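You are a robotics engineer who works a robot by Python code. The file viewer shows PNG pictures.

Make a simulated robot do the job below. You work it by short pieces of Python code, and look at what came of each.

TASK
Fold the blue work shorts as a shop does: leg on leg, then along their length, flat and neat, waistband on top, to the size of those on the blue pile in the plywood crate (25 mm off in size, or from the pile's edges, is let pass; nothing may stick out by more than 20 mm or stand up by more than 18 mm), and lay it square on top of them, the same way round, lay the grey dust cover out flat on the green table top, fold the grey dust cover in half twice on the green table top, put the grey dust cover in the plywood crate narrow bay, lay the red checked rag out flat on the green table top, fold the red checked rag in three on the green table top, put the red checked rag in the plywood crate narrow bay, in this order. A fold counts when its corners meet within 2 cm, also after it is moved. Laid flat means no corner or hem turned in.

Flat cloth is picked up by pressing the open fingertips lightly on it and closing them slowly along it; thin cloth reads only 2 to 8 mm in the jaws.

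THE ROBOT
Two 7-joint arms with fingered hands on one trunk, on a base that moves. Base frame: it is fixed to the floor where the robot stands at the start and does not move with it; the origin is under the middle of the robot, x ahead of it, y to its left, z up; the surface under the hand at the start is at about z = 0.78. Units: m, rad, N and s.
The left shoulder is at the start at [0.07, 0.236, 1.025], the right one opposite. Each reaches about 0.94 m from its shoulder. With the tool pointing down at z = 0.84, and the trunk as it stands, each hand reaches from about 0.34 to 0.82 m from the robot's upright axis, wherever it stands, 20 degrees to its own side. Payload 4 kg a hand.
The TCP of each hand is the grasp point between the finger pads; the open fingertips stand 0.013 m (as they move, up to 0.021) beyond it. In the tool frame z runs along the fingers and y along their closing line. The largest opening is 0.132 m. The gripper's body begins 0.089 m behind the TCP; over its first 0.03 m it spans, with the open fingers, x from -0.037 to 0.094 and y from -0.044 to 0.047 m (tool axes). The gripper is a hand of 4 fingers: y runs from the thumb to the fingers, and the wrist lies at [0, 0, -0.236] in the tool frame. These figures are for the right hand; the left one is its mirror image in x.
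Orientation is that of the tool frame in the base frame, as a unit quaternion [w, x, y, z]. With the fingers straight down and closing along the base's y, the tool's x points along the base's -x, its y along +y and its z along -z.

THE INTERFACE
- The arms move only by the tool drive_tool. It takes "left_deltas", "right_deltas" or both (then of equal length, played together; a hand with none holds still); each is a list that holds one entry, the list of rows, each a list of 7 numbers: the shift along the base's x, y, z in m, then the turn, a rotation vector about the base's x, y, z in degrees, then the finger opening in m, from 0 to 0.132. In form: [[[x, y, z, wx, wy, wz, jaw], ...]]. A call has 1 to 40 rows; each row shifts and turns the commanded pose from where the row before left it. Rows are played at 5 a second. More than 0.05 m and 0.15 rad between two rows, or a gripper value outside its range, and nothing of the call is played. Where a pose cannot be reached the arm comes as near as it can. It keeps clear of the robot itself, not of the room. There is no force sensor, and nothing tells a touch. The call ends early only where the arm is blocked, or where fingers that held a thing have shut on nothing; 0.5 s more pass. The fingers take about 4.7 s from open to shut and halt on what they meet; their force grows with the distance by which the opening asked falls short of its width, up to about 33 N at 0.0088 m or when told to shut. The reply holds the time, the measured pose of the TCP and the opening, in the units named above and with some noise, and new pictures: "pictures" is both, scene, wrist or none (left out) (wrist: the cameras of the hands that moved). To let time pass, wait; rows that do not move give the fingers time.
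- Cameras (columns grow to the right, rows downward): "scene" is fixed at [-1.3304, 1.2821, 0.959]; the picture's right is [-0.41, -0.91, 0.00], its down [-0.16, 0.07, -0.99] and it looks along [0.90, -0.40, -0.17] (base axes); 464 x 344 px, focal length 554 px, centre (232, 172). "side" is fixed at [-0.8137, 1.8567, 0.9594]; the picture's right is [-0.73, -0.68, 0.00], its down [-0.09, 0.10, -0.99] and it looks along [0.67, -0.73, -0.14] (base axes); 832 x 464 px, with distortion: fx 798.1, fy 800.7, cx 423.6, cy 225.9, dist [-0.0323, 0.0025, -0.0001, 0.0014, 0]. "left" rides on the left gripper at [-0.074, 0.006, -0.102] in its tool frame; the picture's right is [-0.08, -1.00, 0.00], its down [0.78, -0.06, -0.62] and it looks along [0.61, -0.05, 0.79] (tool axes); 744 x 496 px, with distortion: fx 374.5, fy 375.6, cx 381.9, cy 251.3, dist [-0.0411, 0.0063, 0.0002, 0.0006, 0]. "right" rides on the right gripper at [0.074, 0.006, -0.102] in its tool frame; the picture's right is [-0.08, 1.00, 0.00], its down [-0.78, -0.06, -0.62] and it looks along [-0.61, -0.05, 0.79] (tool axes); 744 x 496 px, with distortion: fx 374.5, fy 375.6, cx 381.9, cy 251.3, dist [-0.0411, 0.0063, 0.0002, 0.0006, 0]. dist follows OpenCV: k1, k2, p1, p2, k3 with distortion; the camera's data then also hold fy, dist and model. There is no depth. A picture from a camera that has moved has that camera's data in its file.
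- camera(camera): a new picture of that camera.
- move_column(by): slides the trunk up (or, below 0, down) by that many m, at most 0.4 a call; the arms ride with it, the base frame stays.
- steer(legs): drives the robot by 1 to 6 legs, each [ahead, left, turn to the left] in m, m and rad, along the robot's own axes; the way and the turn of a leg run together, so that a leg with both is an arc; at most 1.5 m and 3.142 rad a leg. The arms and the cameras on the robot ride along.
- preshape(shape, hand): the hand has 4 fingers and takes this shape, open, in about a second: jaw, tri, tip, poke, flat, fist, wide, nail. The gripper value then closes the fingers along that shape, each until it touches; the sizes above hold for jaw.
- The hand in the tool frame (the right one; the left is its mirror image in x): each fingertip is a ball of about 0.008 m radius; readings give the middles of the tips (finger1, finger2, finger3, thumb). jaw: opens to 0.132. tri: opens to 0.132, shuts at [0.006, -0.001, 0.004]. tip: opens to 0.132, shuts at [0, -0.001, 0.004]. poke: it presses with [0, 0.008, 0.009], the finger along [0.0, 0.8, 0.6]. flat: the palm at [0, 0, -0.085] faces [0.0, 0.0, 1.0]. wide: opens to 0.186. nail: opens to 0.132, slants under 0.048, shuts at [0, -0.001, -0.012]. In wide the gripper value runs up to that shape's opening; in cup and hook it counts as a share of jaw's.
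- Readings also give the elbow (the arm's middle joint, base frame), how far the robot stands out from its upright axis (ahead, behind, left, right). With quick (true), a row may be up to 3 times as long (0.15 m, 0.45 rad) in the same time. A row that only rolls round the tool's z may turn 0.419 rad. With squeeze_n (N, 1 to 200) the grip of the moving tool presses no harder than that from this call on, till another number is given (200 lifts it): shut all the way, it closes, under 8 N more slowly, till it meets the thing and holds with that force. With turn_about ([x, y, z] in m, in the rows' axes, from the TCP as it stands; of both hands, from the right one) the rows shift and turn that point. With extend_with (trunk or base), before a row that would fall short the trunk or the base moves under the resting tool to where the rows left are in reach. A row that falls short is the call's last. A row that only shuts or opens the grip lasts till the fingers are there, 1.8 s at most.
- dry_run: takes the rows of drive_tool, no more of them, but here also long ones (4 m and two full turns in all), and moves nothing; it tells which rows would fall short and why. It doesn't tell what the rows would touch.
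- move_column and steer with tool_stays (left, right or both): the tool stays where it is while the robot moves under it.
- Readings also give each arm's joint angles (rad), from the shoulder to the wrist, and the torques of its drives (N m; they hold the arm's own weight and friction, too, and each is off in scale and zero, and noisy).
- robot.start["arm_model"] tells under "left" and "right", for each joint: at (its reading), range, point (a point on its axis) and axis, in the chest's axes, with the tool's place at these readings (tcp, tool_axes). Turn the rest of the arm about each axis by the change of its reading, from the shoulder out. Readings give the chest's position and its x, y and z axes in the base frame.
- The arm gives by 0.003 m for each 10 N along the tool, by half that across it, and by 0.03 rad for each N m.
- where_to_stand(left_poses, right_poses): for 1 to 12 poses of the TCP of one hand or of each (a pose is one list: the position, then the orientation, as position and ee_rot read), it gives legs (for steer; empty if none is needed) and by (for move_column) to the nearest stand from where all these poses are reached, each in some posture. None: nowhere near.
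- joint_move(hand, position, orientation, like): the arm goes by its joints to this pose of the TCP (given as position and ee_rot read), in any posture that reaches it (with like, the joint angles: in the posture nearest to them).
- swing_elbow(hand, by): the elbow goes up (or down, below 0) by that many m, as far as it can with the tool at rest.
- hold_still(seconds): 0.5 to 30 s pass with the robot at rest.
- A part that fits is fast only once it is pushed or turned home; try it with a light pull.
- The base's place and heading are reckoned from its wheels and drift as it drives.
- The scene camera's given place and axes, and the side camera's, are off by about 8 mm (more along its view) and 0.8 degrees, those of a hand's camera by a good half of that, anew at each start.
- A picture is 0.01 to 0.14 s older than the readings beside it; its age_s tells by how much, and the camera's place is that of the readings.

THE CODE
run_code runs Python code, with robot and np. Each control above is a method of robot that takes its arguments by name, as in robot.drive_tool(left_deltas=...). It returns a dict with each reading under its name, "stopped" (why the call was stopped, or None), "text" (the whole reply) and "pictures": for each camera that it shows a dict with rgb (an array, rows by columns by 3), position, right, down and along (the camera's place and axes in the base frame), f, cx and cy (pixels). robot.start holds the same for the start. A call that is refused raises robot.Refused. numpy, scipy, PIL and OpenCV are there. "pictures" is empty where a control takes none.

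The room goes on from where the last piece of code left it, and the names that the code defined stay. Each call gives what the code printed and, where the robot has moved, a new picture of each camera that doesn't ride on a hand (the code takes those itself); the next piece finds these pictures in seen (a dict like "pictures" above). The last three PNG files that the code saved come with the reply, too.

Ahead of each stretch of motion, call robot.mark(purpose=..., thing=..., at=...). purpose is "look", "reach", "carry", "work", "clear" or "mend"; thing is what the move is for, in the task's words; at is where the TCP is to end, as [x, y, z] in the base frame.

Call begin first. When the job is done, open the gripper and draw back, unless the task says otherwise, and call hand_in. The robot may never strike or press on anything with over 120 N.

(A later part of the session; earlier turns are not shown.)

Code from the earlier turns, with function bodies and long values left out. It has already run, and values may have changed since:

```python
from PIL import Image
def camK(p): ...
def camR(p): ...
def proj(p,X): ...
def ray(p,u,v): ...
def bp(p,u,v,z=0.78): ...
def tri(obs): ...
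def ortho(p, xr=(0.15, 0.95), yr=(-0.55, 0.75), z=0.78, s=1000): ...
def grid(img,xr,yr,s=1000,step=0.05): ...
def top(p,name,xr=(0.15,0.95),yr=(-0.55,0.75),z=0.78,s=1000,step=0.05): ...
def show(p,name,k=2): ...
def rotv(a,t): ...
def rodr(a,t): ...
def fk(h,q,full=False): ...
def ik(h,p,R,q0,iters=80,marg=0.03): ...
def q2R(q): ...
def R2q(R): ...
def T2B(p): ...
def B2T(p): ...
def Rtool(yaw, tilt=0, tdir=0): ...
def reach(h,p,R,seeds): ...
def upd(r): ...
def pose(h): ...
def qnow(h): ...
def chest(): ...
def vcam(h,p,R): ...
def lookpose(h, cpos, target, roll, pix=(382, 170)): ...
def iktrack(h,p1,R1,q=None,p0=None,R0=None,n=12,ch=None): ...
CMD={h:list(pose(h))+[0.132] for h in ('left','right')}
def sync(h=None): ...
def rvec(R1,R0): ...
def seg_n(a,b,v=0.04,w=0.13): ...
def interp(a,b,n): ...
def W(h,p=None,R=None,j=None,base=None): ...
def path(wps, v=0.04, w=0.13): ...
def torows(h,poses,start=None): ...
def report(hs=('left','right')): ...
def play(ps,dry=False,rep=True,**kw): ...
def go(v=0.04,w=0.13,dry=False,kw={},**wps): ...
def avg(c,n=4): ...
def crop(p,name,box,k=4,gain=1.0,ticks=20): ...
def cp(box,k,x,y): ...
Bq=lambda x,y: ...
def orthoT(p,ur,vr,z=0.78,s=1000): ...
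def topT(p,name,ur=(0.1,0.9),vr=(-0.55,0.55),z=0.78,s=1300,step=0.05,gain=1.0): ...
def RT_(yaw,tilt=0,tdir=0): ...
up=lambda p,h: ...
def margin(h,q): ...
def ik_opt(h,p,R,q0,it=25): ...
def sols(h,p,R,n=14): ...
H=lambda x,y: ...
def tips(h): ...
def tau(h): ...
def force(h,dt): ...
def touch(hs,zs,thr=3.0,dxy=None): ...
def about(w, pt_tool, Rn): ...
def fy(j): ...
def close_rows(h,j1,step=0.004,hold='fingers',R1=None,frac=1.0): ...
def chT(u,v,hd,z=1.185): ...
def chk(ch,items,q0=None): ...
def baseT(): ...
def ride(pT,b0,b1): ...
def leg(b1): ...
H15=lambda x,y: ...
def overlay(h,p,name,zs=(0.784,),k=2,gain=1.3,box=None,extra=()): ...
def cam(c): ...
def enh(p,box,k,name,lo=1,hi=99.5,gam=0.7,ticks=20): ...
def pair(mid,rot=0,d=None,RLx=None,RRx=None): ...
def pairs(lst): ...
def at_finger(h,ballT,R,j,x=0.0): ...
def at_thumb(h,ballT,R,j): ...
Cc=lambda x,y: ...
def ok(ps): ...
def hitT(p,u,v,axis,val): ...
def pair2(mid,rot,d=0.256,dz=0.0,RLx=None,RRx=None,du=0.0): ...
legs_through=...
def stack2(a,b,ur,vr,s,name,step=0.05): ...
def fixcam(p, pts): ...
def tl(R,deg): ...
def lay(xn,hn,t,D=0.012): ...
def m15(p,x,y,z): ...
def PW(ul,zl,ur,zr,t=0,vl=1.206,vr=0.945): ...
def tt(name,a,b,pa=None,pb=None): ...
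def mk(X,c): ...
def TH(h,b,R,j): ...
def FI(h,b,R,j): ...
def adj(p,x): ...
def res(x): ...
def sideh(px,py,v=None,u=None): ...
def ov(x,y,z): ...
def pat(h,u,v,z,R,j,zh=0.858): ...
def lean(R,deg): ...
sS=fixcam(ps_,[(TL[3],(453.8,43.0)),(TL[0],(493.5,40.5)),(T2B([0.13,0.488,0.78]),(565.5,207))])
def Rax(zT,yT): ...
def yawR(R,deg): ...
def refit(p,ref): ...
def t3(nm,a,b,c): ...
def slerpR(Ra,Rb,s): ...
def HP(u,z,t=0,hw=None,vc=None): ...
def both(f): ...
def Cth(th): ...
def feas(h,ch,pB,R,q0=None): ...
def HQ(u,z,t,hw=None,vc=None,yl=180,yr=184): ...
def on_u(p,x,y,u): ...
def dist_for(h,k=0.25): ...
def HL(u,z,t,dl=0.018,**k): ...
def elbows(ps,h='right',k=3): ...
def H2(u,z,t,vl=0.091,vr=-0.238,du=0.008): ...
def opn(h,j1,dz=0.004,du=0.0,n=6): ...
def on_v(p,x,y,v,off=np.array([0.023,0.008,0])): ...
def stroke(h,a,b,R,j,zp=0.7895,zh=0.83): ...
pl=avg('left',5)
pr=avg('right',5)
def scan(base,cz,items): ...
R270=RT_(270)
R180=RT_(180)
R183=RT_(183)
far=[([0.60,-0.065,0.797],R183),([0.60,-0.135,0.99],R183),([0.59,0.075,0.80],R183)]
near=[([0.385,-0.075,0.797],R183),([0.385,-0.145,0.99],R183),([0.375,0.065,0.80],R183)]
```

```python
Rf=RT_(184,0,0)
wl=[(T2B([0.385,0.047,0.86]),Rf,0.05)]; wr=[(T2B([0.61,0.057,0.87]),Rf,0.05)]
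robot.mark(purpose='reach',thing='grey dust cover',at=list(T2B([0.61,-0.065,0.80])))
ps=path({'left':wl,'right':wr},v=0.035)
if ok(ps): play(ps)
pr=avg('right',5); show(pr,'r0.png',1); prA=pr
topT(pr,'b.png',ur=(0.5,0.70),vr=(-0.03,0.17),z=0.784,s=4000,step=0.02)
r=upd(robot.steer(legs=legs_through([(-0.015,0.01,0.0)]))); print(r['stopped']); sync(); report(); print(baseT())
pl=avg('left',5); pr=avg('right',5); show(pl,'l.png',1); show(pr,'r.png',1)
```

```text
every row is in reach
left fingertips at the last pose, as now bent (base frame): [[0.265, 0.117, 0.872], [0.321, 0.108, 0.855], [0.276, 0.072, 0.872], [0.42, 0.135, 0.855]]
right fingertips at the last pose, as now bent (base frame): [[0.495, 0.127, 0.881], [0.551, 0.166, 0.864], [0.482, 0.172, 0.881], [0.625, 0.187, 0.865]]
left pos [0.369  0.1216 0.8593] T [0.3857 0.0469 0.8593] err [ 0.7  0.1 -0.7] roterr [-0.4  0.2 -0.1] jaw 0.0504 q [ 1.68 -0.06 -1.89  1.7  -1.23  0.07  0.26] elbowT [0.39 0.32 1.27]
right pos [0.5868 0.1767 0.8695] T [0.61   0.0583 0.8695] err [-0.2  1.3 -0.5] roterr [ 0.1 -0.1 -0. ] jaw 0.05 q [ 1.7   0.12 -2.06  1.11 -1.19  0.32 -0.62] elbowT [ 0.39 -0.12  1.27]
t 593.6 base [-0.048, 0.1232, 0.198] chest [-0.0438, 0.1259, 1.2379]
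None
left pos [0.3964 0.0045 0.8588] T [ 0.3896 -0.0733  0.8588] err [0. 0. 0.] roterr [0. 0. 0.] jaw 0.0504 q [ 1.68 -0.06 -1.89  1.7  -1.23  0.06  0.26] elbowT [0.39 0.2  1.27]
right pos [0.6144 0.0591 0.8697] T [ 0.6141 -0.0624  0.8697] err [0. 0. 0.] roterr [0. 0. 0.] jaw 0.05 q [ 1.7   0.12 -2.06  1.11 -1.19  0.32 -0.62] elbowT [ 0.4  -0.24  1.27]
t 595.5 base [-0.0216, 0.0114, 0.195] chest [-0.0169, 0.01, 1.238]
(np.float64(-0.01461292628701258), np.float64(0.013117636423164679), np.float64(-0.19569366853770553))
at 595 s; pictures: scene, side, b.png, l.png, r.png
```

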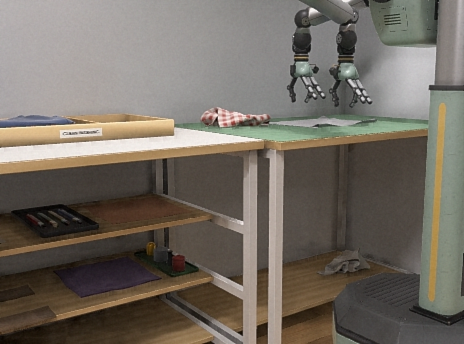

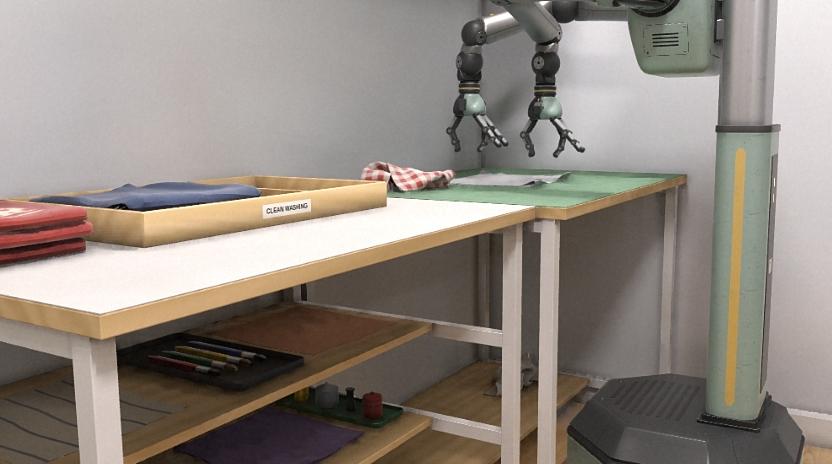

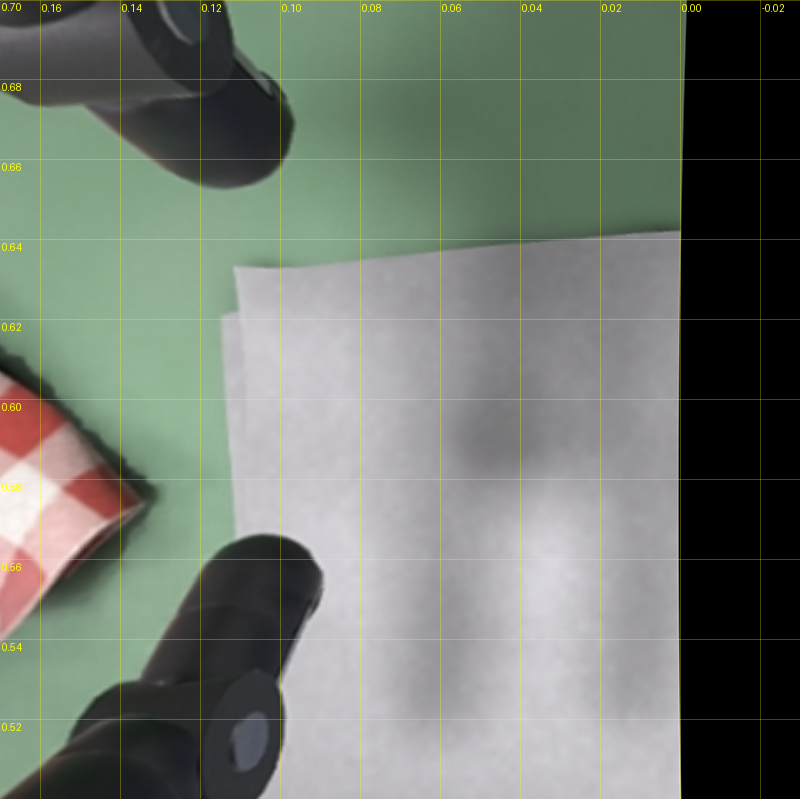

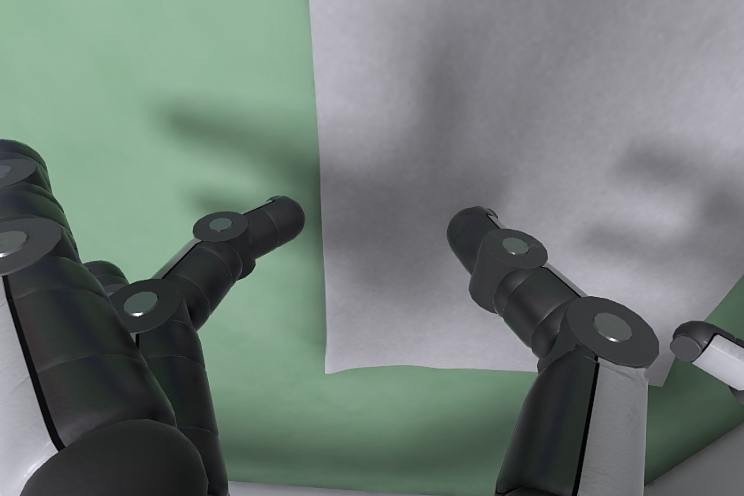

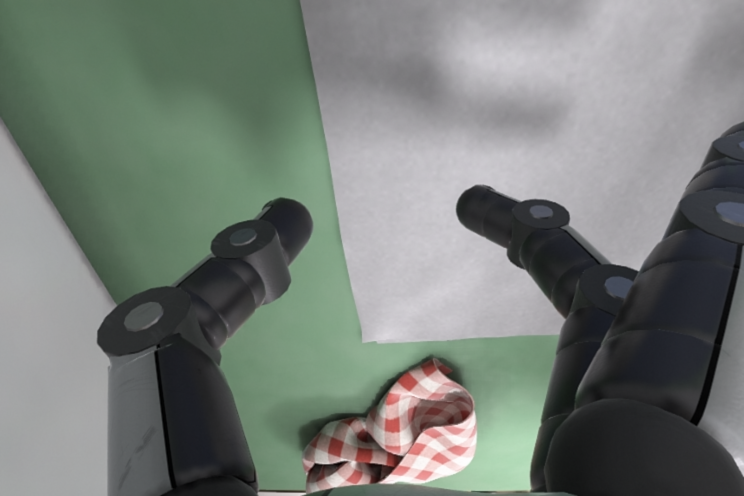

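```python
for z in (0.784,0.778):
    print(z,'TL before',B2T(bp(prA,*np.round(proj(prA,T2B([0.633,0.1115,0.784]))),z)).round(4),'now',B2T(bp(pr,362,341,z)).round(4),'rag tip',B2T(bp(prA,*np.round(proj(prA,T2B([0.574,0.134,0.784]))),z)).round(4),B2T(bp(pr,433,359,z)).round(4))
print('far edge',[B2T(bp(pr,x,y,0.783)).round(4) for x,y in [(300,0),(314,75),(326,150),(341,235)]])
print('near edge',[B2T(bp(pl,x,y,0.785)).round(4) for x,y in [(309,0),(316,90),(321,170),(325,280),(326,373)]])
tt('TR',(663,387),(0,0),pl,pr) if False else None
print('TR by left',[B2T(bp(pl,663,387,z)).round(4) for z in (0.79,0.795)],'foldR',[B2T(bp(pl,326,373,z)).round(4) for z in (0.79,0.795)])
```

```text
0.784 TL before [0.6332 0.1113 0.784 ] now [0.6317 0.107  0.784 ] rag tip [0.5738 0.1339 0.784 ] [0.5733 0.1315 0.784 ]
0.778 TL before [0.6339 0.1152 0.778 ] now [0.6323 0.1145 0.778 ] rag tip [0.5726 0.1385 0.778 ] [0.572  0.1399 0.778 ]
far edge [array([ 0.6485, -0.1209,  0.783 ]), array([ 0.646 , -0.0902,  0.783 ]), array([ 0.644 , -0.0524,  0.783 ]), array([0.6403, 0.0038, 0.783 ])]
near edge [array([ 0.3536, -0.0166,  0.785 ]), array([ 0.3578, -0.0507,  0.785 ]), array([ 0.3619, -0.0896,  0.785 ]), array([ 0.3676, -0.1655,  0.785 ]), array([ 0.3732, -0.2672,  0.785 ])]
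TR by left [array([ 0.6518, -0.2415,  0.79  ]), array([ 0.6439, -0.2344,  0.795 ])] foldR [array([ 0.3734, -0.2596,  0.79  ]), array([ 0.3736, -0.252 ,  0.795 ])]
at 595 s; pictures: none, as the robot has not moved
```

```python
RLa=RT_(184,3,184); RLb=RT_(184,1.5,4); RRb=RT_(184,2.0,184)
vN=-0.0765; vF=-0.066
wl=[TH('left',[0.416,vN,0.805],RLa,0.05),TH('left',[0.416,vN,0.7945],RLa,0.051),TH('left',[0.416,vN,0.7908],RLa,0.052),TH('left',[0.407,vN,0.7908],RLa,0.053),TH('left',[0.407,vN,0.7915],RLb,0.054)]
wr=[FI('right',[0.586,vF-0.002,0.83],RRb,0.05),FI('right',[0.586,vF-0.002,0.815],RRb,0.051),FI('right',[0.586,vF-0.002,0.806],RRb,0.052),FI('right',[0.586,vF-0.002,0.799],RRb,0.053),FI('right',[0.586,vF-0.002,0.7945],RRb,0.054)]
ps=path({'left':wl,'right':wr},v=[0.025,0.008,0.005,0.004,0.004])
if ok(ps): play(ps)
print([B2T(t).round(4) for t in tips('left')],[B2T(t).round(4) for t in tips('right')])
pl=avg('left',2); pr=avg('right',2); show(pl,'l.png',1); show(pr,'r.png',1)
```

```text
every row is in reach
left fingertips at the last pose, as now bent (base frame): [[0.274, -0.01, 0.804], [0.347, -0.014, 0.789], [0.29, -0.054, 0.8], [0.412, 0.004, 0.793]]
right fingertips at the last pose, as now bent (base frame): [[0.53, 0.008, 0.813], [0.589, 0.048, 0.795], [0.521, 0.054, 0.81], [0.655, 0.066, 0.793]]
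left pos [ 0.3783 -0.005   0.7951] T [ 0.37   -0.079   0.7951] err [-0.   0.1  1.1] roterr [ 0.   0.1 -0.2] jaw 0.0536 q [ 1.56 -0.12 -1.98  1.66 -1.18 -0.07  0.28] elbowT [0.39 0.18 1.22]
right pos [0.6213 0.0577 0.7987] T [ 0.6206 -0.0652  0.7987] err [-0.1  0.4  0.4] roterr [ 0.1 -0.  -0.1] jaw 0.0526 q [ 1.56  0.03 -2.14  0.88 -1.13  0.37 -0.71] elbowT [ 0.4  -0.21  1.22]
t 598.6 base [-0.0217, 0.0115, 0.195] chest [-0.0172, 0.0102, 1.238]
[array([ 0.2667, -0.063 ,  0.8052]), array([ 0.3363, -0.0814,  0.7892]), array([ 0.2738, -0.1084,  0.8004]), array([ 0.4059, -0.077 ,  0.7931])] [array([ 0.5215, -0.095 ,  0.8132]), array([ 0.5861, -0.067 ,  0.7947]), array([ 0.5218, -0.0492,  0.8099]), array([ 0.6569, -0.0621,  0.7939])]
at 599 s; pictures: scene, side, l.png, r.png
```

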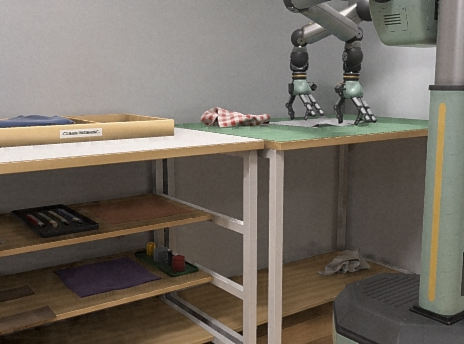

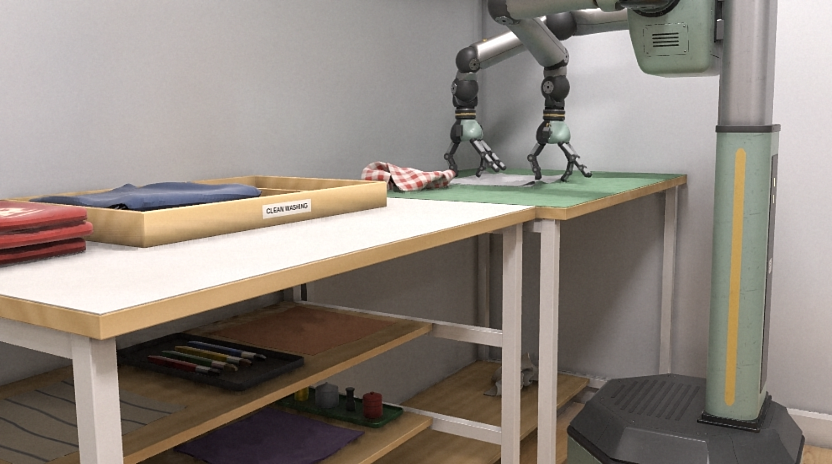

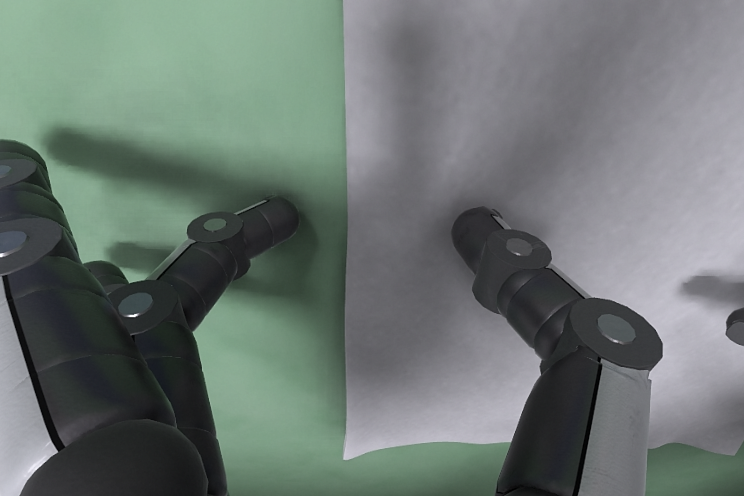

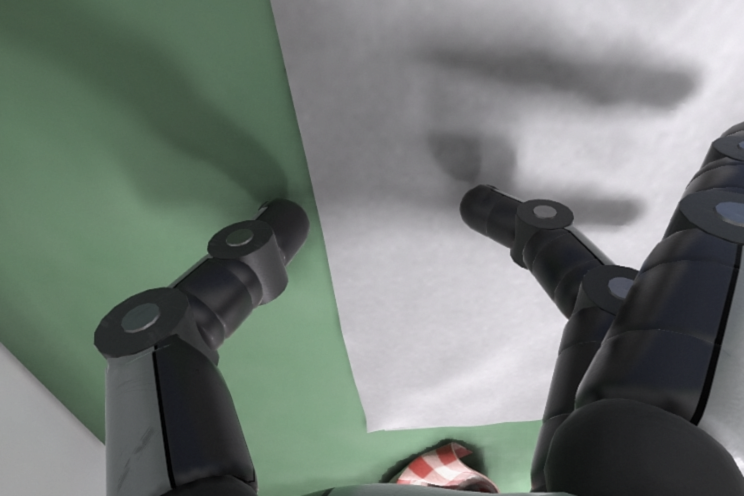

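```python
print({h:(B2T(CMD[h][0]).round(4),CMD[h][2]) for h in CMD})
```

```text
{'left': (array([ 0.37  , -0.0791,  0.794 ]), np.float64(0.054)), 'right': (array([ 0.6206, -0.0656,  0.7983]), np.float64(0.054))}
at 599 s; pictures: none, as the robot has not moved
```

```python
pl=avg('left',3); pr=avg('right',3); ps_=refit(avg('side',4),sS)
show(pl,'a.png',1.5) if False else None
Image.fromarray(pl['rgb'].astype(np.uint8)).resize((1116,744)).save('a.png')
Image.fromarray(pr['rgb'].astype(np.uint8)).resize((1116,744)).save('b.png')
Image.fromarray(ps_['rgb'].astype(np.uint8)).resize((1248,696)).save('c.png')
report()
for h in ['left','right']: print(h,np.round([B2T(t) for t in tips(h)],4))
```

```text
left pos [ 0.3783 -0.005   0.7951] T [ 0.37   -0.079   0.7951] err [-0.   0.1  1.1] roterr [ 0.   0.1 -0.2] jaw 0.0536 q [ 1.56 -0.12 -1.98  1.66 -1.18 -0.07  0.28] elbowT [0.39 0.18 1.22]
right pos [0.6213 0.0577 0.7987] T [ 0.6206 -0.0652  0.7987] err [-0.1  0.4  0.4] roterr [ 0.1 -0.  -0.1] jaw 0.0526 q [ 1.56  0.03 -2.14  0.88 -1.13  0.37 -0.71] elbowT [ 0.4  -0.21  1.22]
t 598.6 base [-0.0217, 0.0115, 0.195] chest [-0.0172, 0.0102, 1.238]
left [[ 0.2667 -0.063   0.8052]
 [ 0.3363 -0.0814  0.7892]
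 [ 0.2738 -0.1084  0.8004]
 [ 0.4059 -0.077   0.7931]]
right [[ 0.5215 -0.095   0.8132]
 [ 0.5861 -0.067   0.7947]
 [ 0.5218 -0.0492  0.8099]
 [ 0.6569 -0.0621  0.7939]]
at 599 s; pictures: a.png, b.png, c.png
```

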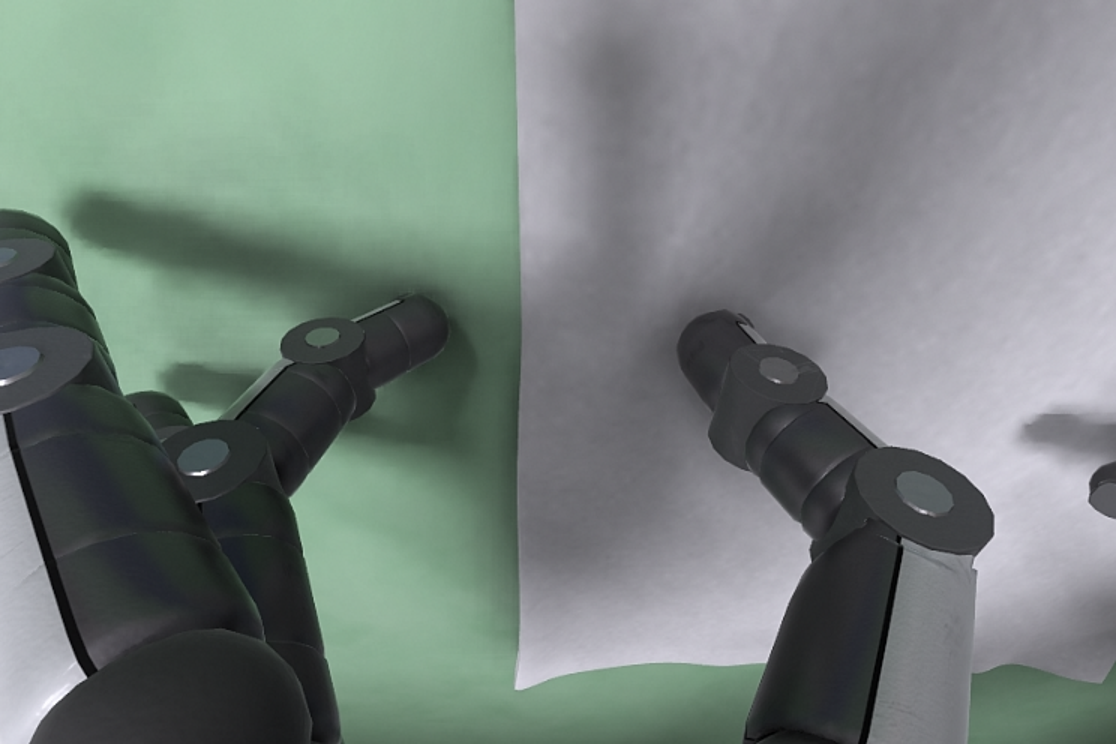

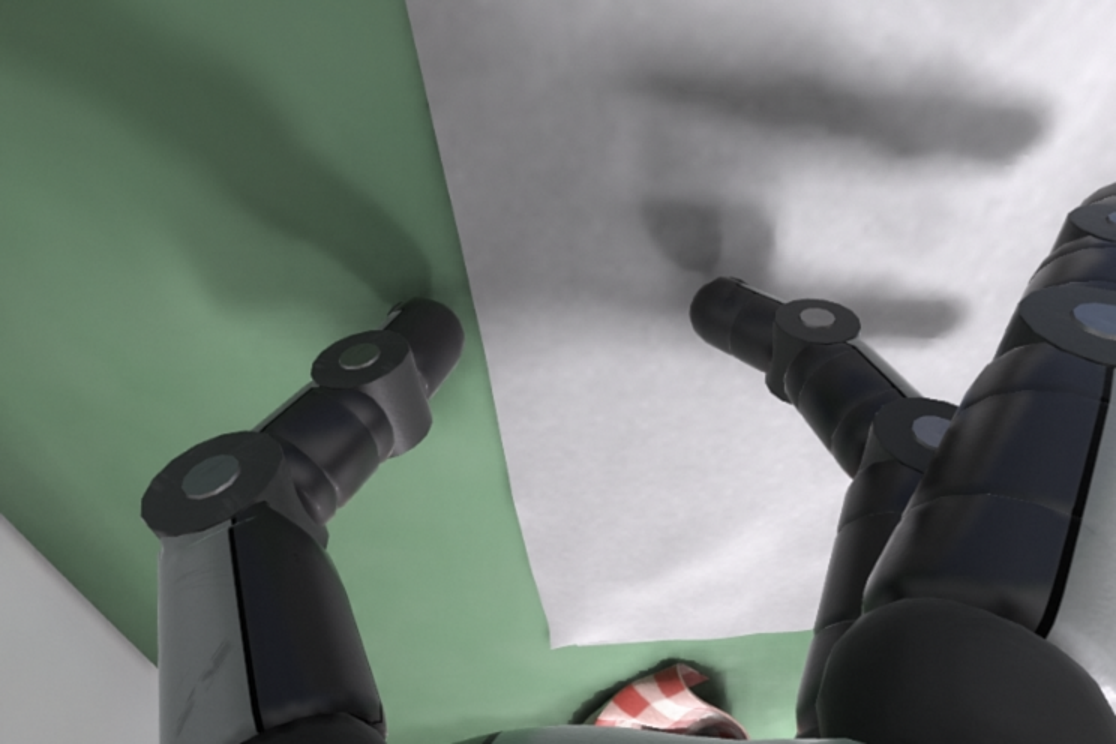

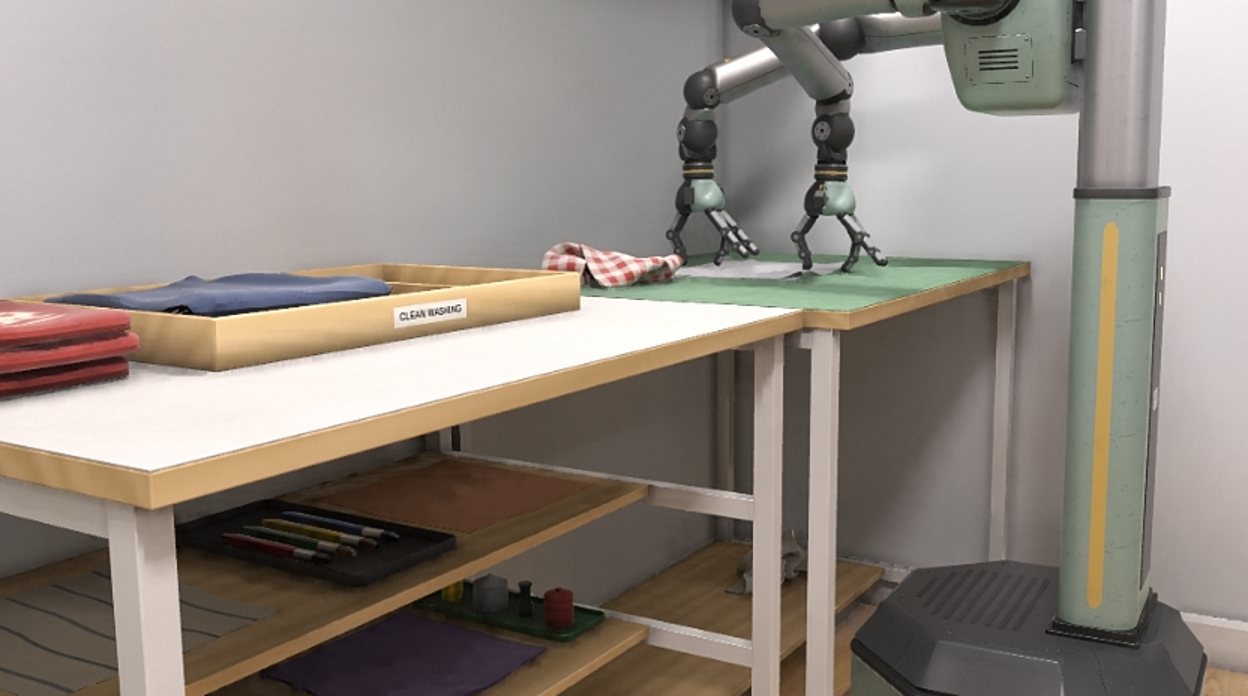

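```python
robot.mark(purpose='reach',thing='grey dust cover',at=list(map(float,T2B([0.60,-0.066,0.793]))))
t0={h:tau(h) for h in ['left','right']}
pL=CMD['left'][0].copy(); pR=CMD['right'][0].copy()
keep={h:list(CMD[h]) for h in CMD}
dl=[(np.r_[pL[:2],z],CMD['left'][1],0.054) for z in (0.7935,0.7932,0.793)]
dr=[(np.r_[pR[:2],z],CMD['right'][1],0.054) for z in (0.796,0.7945,0.7935)]
CMD['left']=list(dl[-1]); CMD['right']=list(dr[-1])
cl=close_rows('left',0.0,0.004,hold='thumb'); cr=close_rows('right',0.0,0.004,hold='fingers')
n=len(cl)
cl=[(p-np.array([0,0,0.0015*(i+1)/n]),R,j) for i,(p,R,j) in enumerate(cl)]
cr=[(p-np.array([0,0,0.0015*(i+1)/n]),R,j) for i,(p,R,j) in enumerate(cr)]
for h in CMD: CMD[h]=keep[h]
ps={'left':dl+cl+[cl[-1]]*2,'right':dr+cr+[cr[-1]]*2}
print(len(cl),len(cr),B2T(cl[-1][0]),B2T(cr[-1][0]))
r=play(ps)
for h in ['left','right']: print(h,np.round(force(h,tau(h)-t0[h]),1),np.round([B2T(t) for t in tips(h)],4)[[1,3]])
pl=avg('left',2); pr=avg('right',2)
Image.fromarray(pl['rgb'].astype(np.uint8)).resize((1116,744)).save('a.png')
Image.fromarray(pr['rgb'].astype(np.uint8)).resize((1116,744)).save('b.png')
```

```text
14 14 [ 0.3969 -0.0772  0.7922] [ 0.5937 -0.0675  0.7929]
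left pos [0.4052 0.0022 0.7957] T [ 0.3978 -0.0772  0.7957] err [0.8 0.1 3.5] roterr [ 0.1 -0.  -0.2] jaw 0.0 q [ 1.57 -0.12 -1.98  1.59 -1.16 -0.04  0.2 ] elbowT [0.39 0.18 1.23]
right pos [0.5956 0.0505 0.7958] T [ 0.5939 -0.0672  0.7958] err [0.2 0.3 2.9] roterr [ 0.2 -0.4 -0.2] jaw 0.0 q [ 1.57  0.12 -2.09  1.08 -1.12  0.26 -0.63] elbowT [ 0.4  -0.24  1.22]
t 602.9 base [-0.0217, 0.0116, 0.195] chest [-0.0184, 0.0105, 1.2382]
left [-2.3  2.1  7.9] [[ 0.3926 -0.077   0.7892]
 [ 0.4057 -0.0774  0.7922]]
right [ 3.8 -1.1  2.6] [[ 0.59   -0.0682  0.7901]
 [ 0.6073 -0.0661  0.7918]]
at 603 s; pictures: scene, side, a.png, b.png
```

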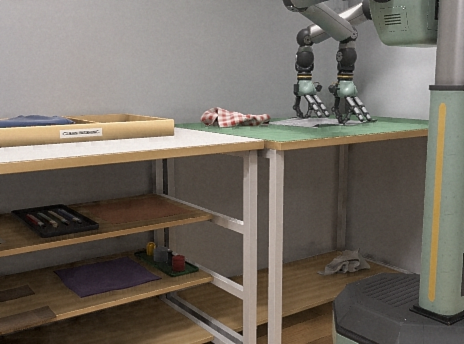

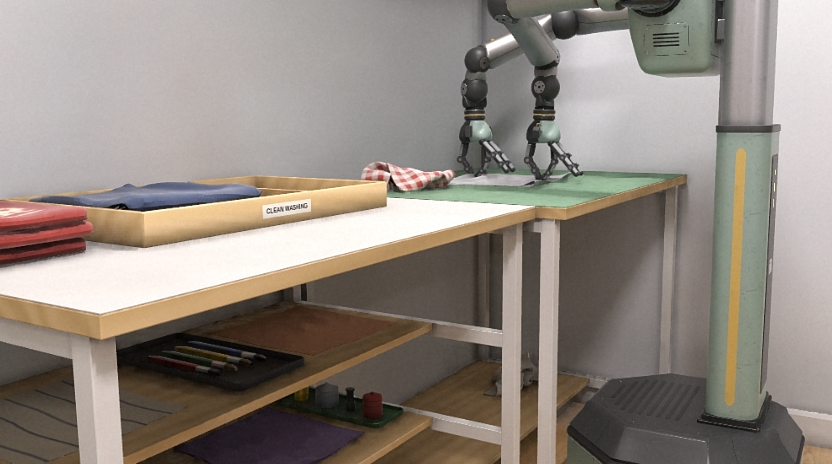

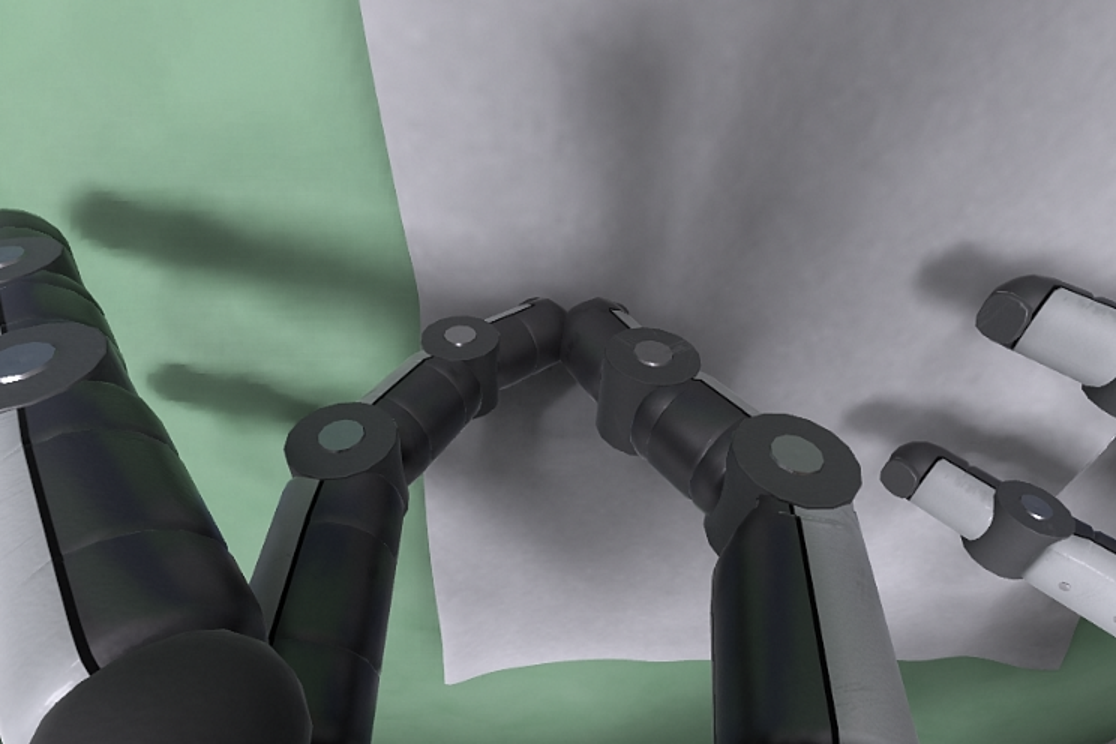

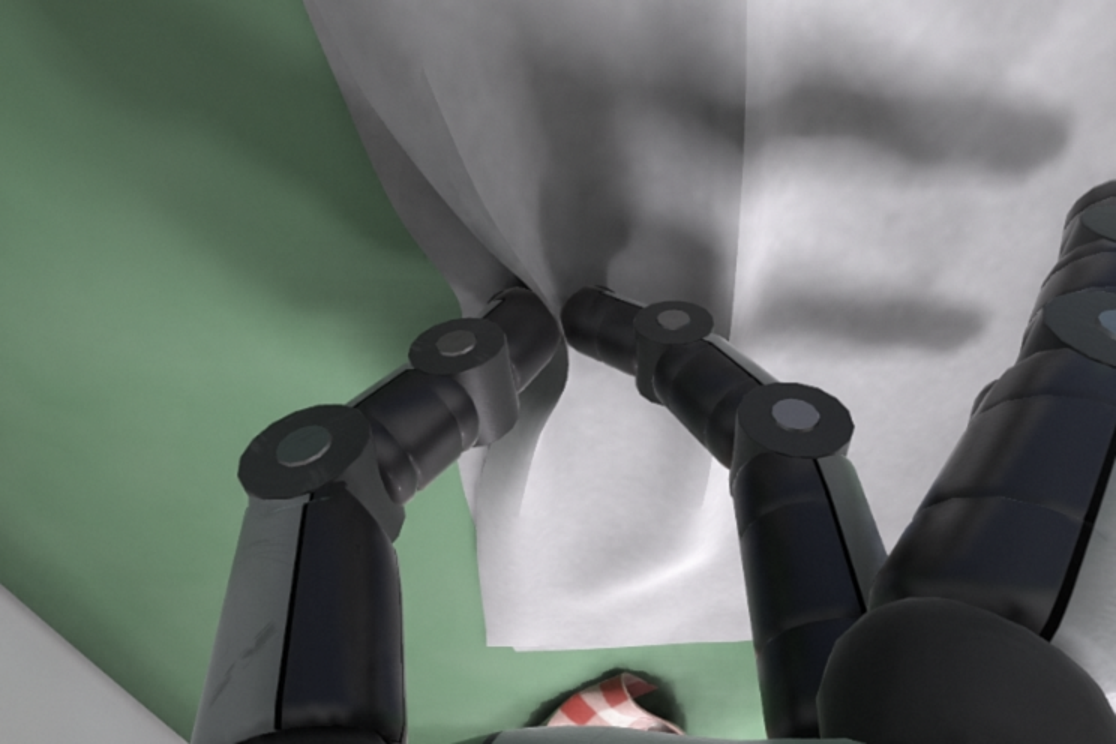

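```python
pl=avg('left',4); pr=avg('right',4)
enh(pr,(180,0,560,480),3,'a.png',gam=0.8)
enh(pl,(220,0,744,496),2,'b.png',gam=0.8)
ps_=refit(avg('side',8),sS); crop(ps_,'c.png',(420,140,620,210),7,1.0)
```

```text
at 603 s; pictures: a.png, b.png, c.png
```

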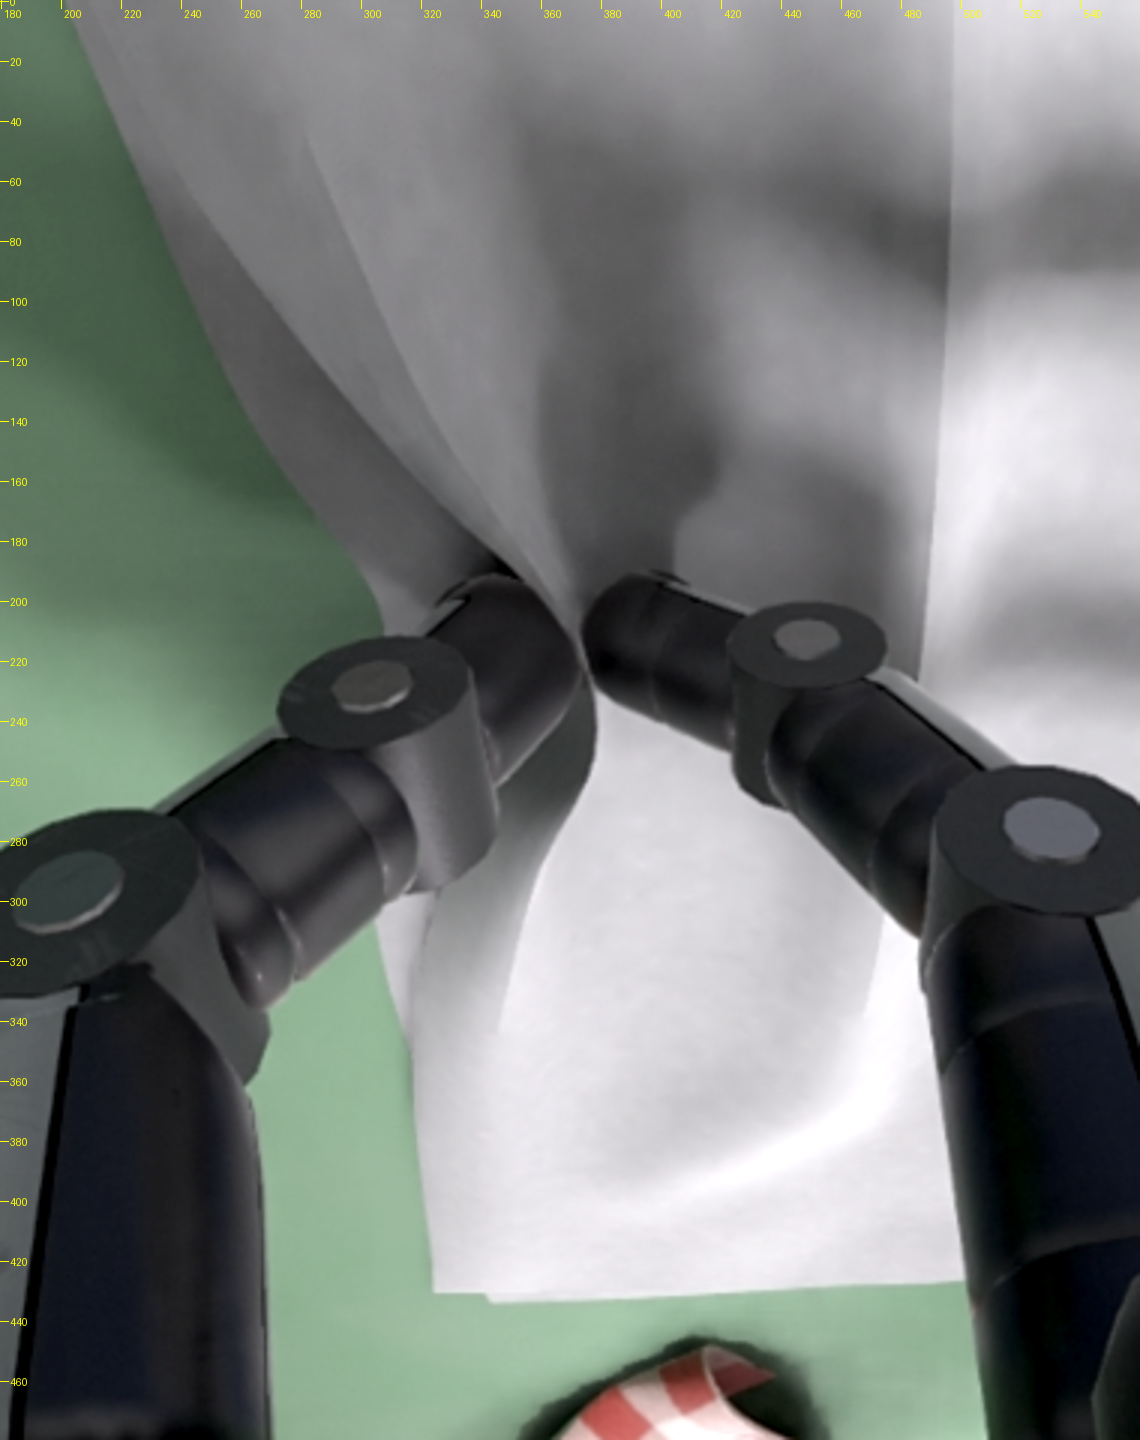

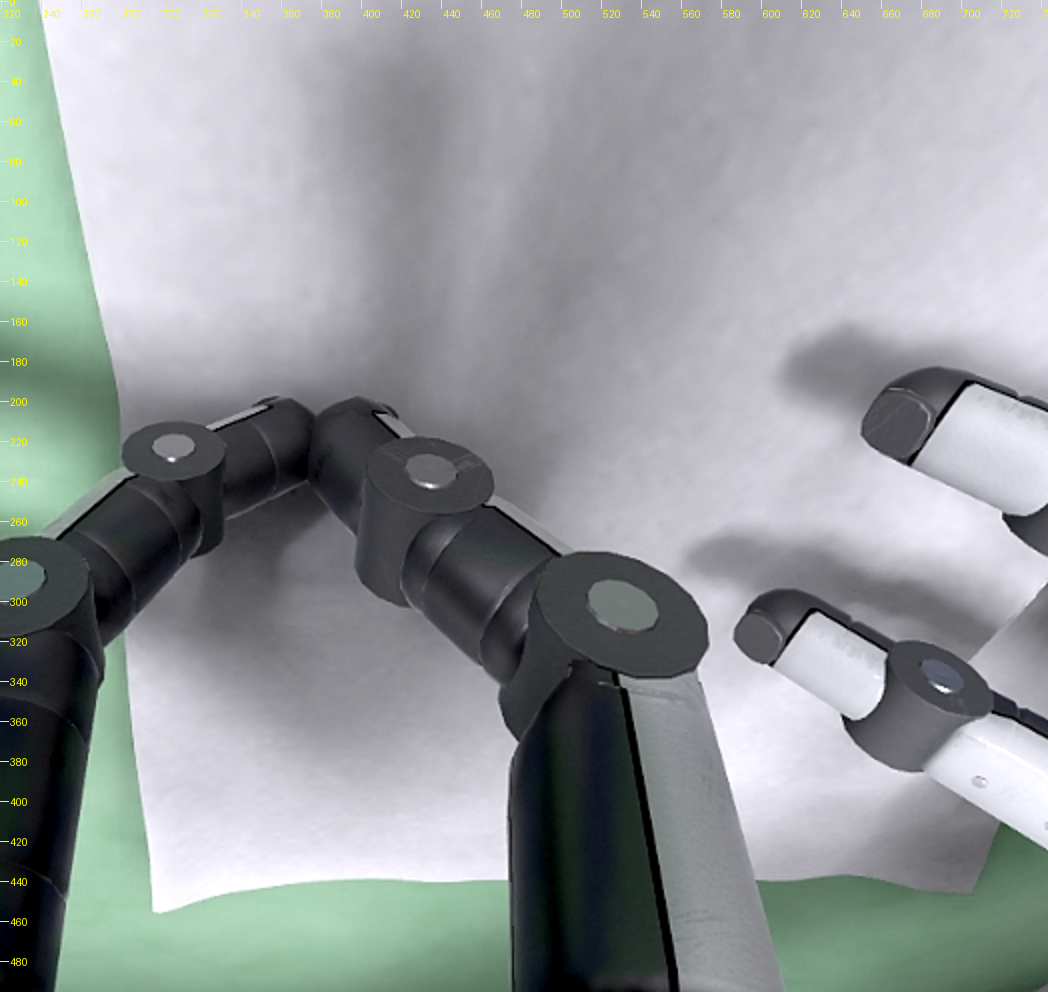

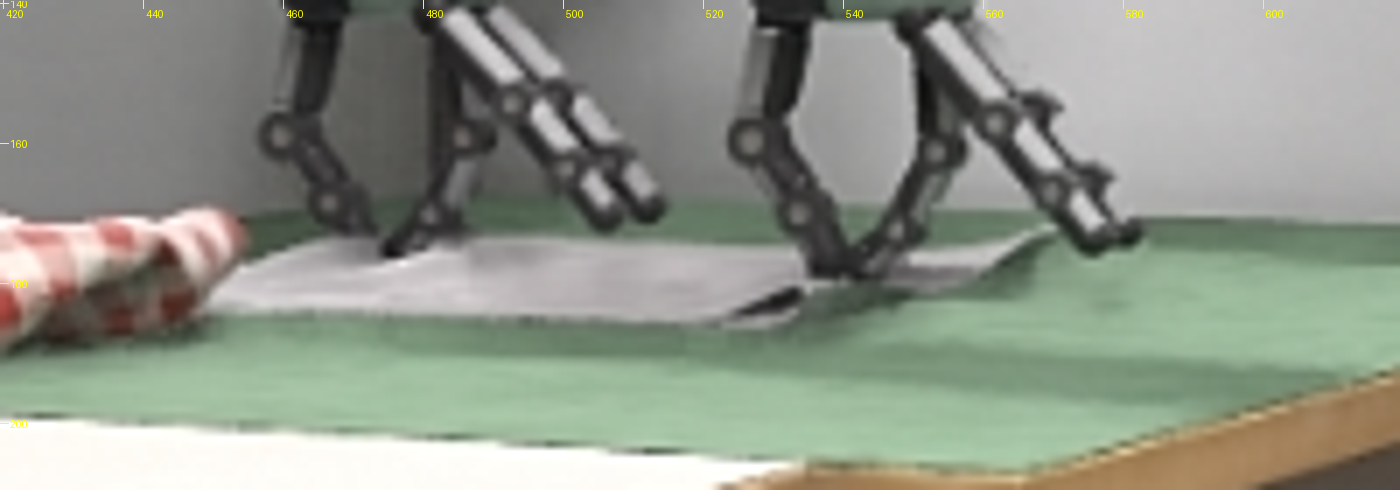

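```python
for nm,px in [('bot edge',(304,200)),('bot edge2',(262,130)),('bot edge3',(205,5)),('bot corner',(324,430)),('top corner',(343,433)),('pleat',(490,150))]:
    print(nm,np.round(B2T(bp(pr,*px,0.783)),3))
robot.mark(purpose='mend',thing='grey dust cover',at=list(map(float,T2B([0.624,-0.066,0.799]))))
R=CMD['right'][1]
go(right=[(T2B([0.598,-0.0672,0.7985]),R,0.0),(T2B([0.624,-0.0660,0.7995]),R,0.0)],v=0.008)
pr=avg('right',3); enh(pr,(100,0,644,496),2,'a.png',gam=0.8)
pl=avg('left',3); enh(pl,(200,0,744,496),2,'b.png',gam=0.8)
```

```text
bot edge [ 0.622 -0.07   0.783]
bot edge2 [ 0.631 -0.096  0.783]
bot edge3 [ 0.64  -0.13   0.783]
bot corner [0.633 0.098 0.783]
top corner [0.621 0.103 0.783]
pleat [ 0.557 -0.087  0.783]
right pos [0.6243 0.0575 0.8004] T [ 0.6235 -0.0659  0.8004] err [-0.5 -0.   0.9] roterr [ 0.1 -0.  -0.2] jaw 0.0 q [ 1.56  0.02 -2.14  0.85 -1.13  0.38 -0.73] elbowT [ 0.4  -0.2   1.22]
t 605.0 base [-0.0217, 0.0115, 0.195] chest [-0.0182, 0.0104, 1.2381]
at 605 s; pictures: scene, side, a.png, b.png
```

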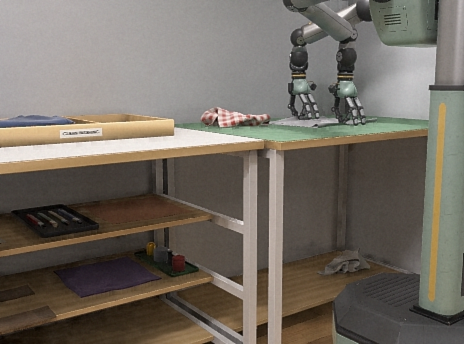

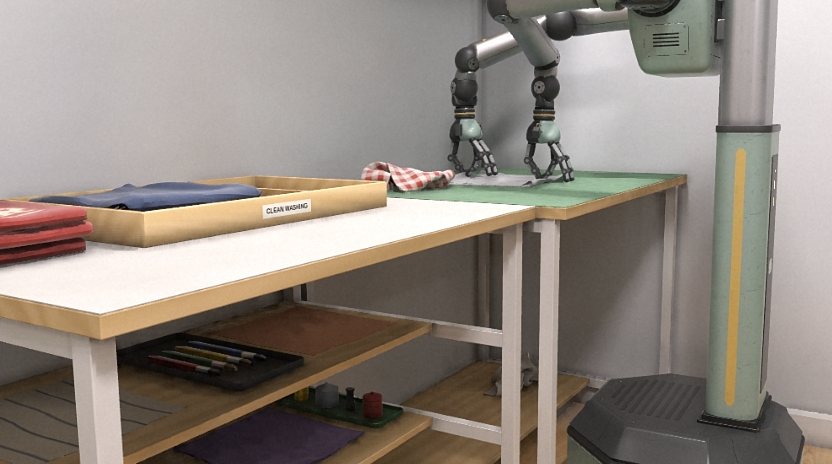

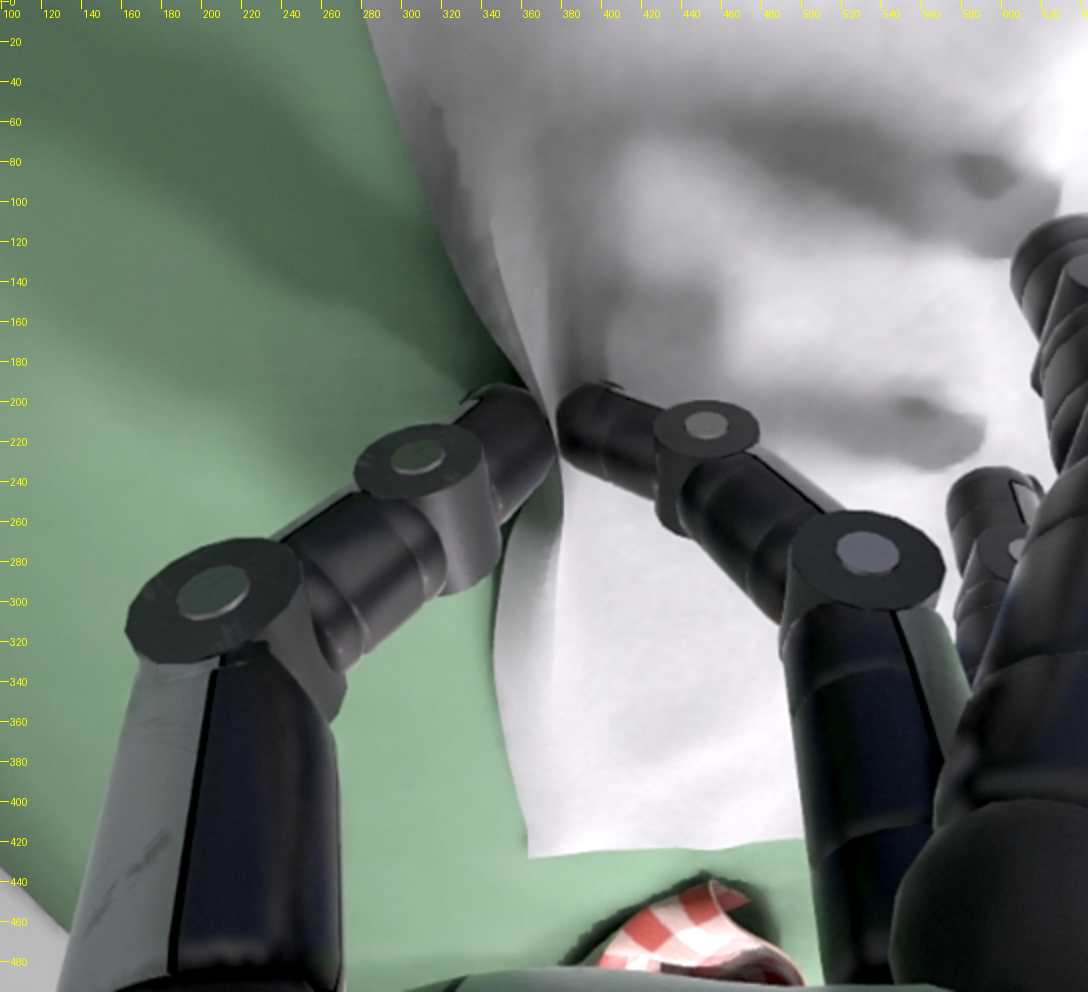

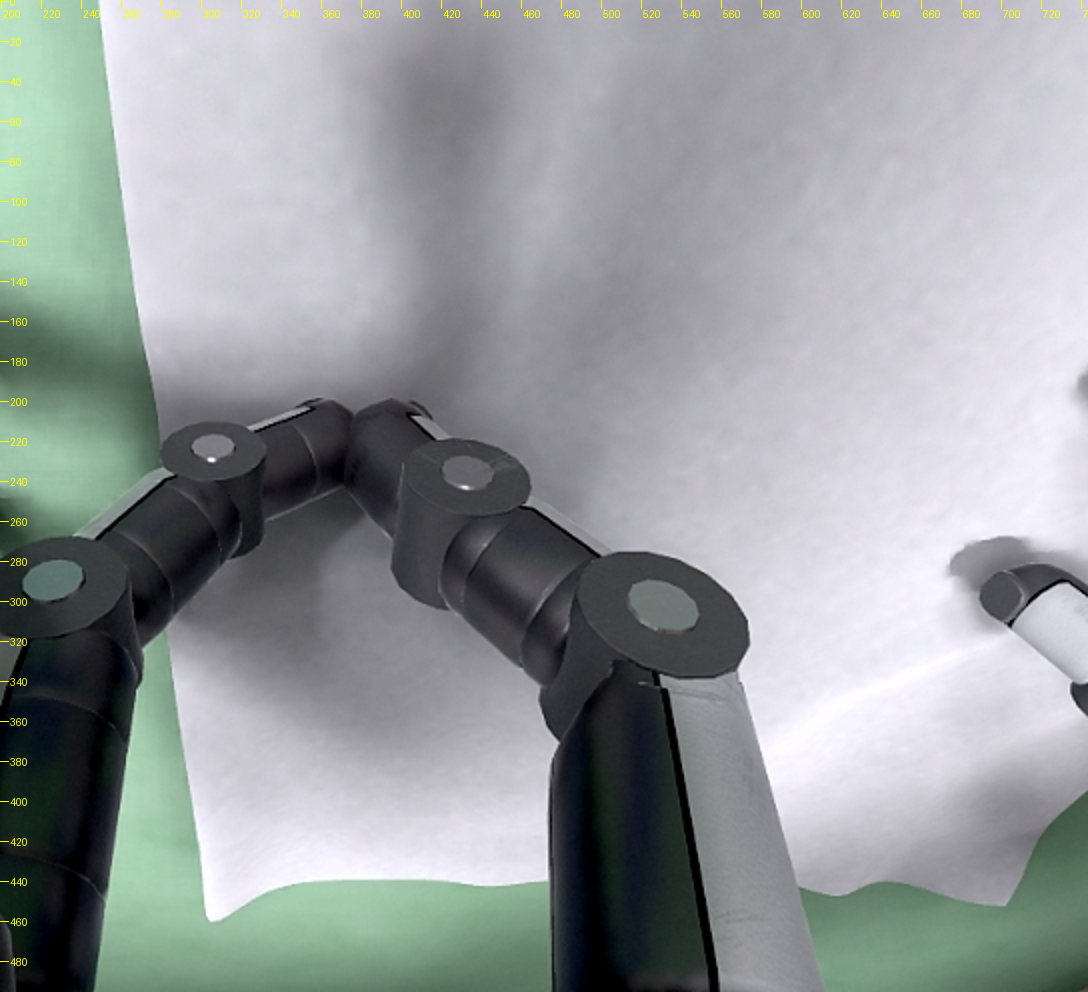

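```python
for h in ['left','right']: print(h,np.round([B2T(t) for t in tips(h)],4))
print(baseT())
for nm,px in [('corner',(364,427)),('edge',(281,5))]:
    print(nm,np.round(B2T(bp(pr,*px,0.784)),3))
for nm,px in [('near right',(303,460)),('far right',(702,451))]:
    print(nm,np.round(B2T(bp(pl,*px,0.785)),3))
ps_=refit(avg('side',8),sS); crop(ps_,'c.png',(420,140,620,210),7,1.0)
for yl,yr in [(94,274),(274,274),(94,94)]:
    print(yl,yr)
    scan((-0.015,0.013,0),1.235,{'left':[([0.385,-0.077,0.795],RT_(yl)),([0.385,-0.077,0.99],RT_(yl))],'right':[([0.615,-0.066,0.795],RT_(yr)),([0.615,-0.066,0.99],RT_(yr))]})
```

```text
left [[ 0.3196 -0.0597  0.7897]
 [ 0.3925 -0.077   0.7889]
 [ 0.3226 -0.1057  0.7891]
 [ 0.4044 -0.0765  0.7914]]
right [[ 0.5469 -0.0946  0.7986]
 [ 0.6183 -0.0664  0.7947]
 [ 0.5438 -0.0482  0.7995]
 [ 0.634  -0.0656  0.7958]]
(np.float64(-0.015809346885426172), np.float64(0.013764612274098597), np.float64(-0.17772292156278624))
corner [0.636 0.103 0.784]
edge [ 0.65  -0.128  0.784]
near right [ 0.374 -0.278  0.785]
far right [ 0.661 -0.246  0.785]
94 274
(-0.015, 0.013, 0) 1.235 
    l ['0.000/0.27', '0.000/0.32']
    r ['0.000/0.38/-0.22', '0.000/0.33/-0.23']
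274 274
(-0.015, 0.013, 0) 1.235 
    l ['0.000/0.28', '0.000/0.32']
    r ['0.000/0.38/-0.22', '0.000/0.33/-0.23']
94 94
(-0.015, 0.013, 0) 1.235 
    l ['0.000/0.27', '0.000/0.32']
    r ['0.000/0.35/-0.22', '0.000/0.32/-0.23']
at 605 s; pictures: c.png
```

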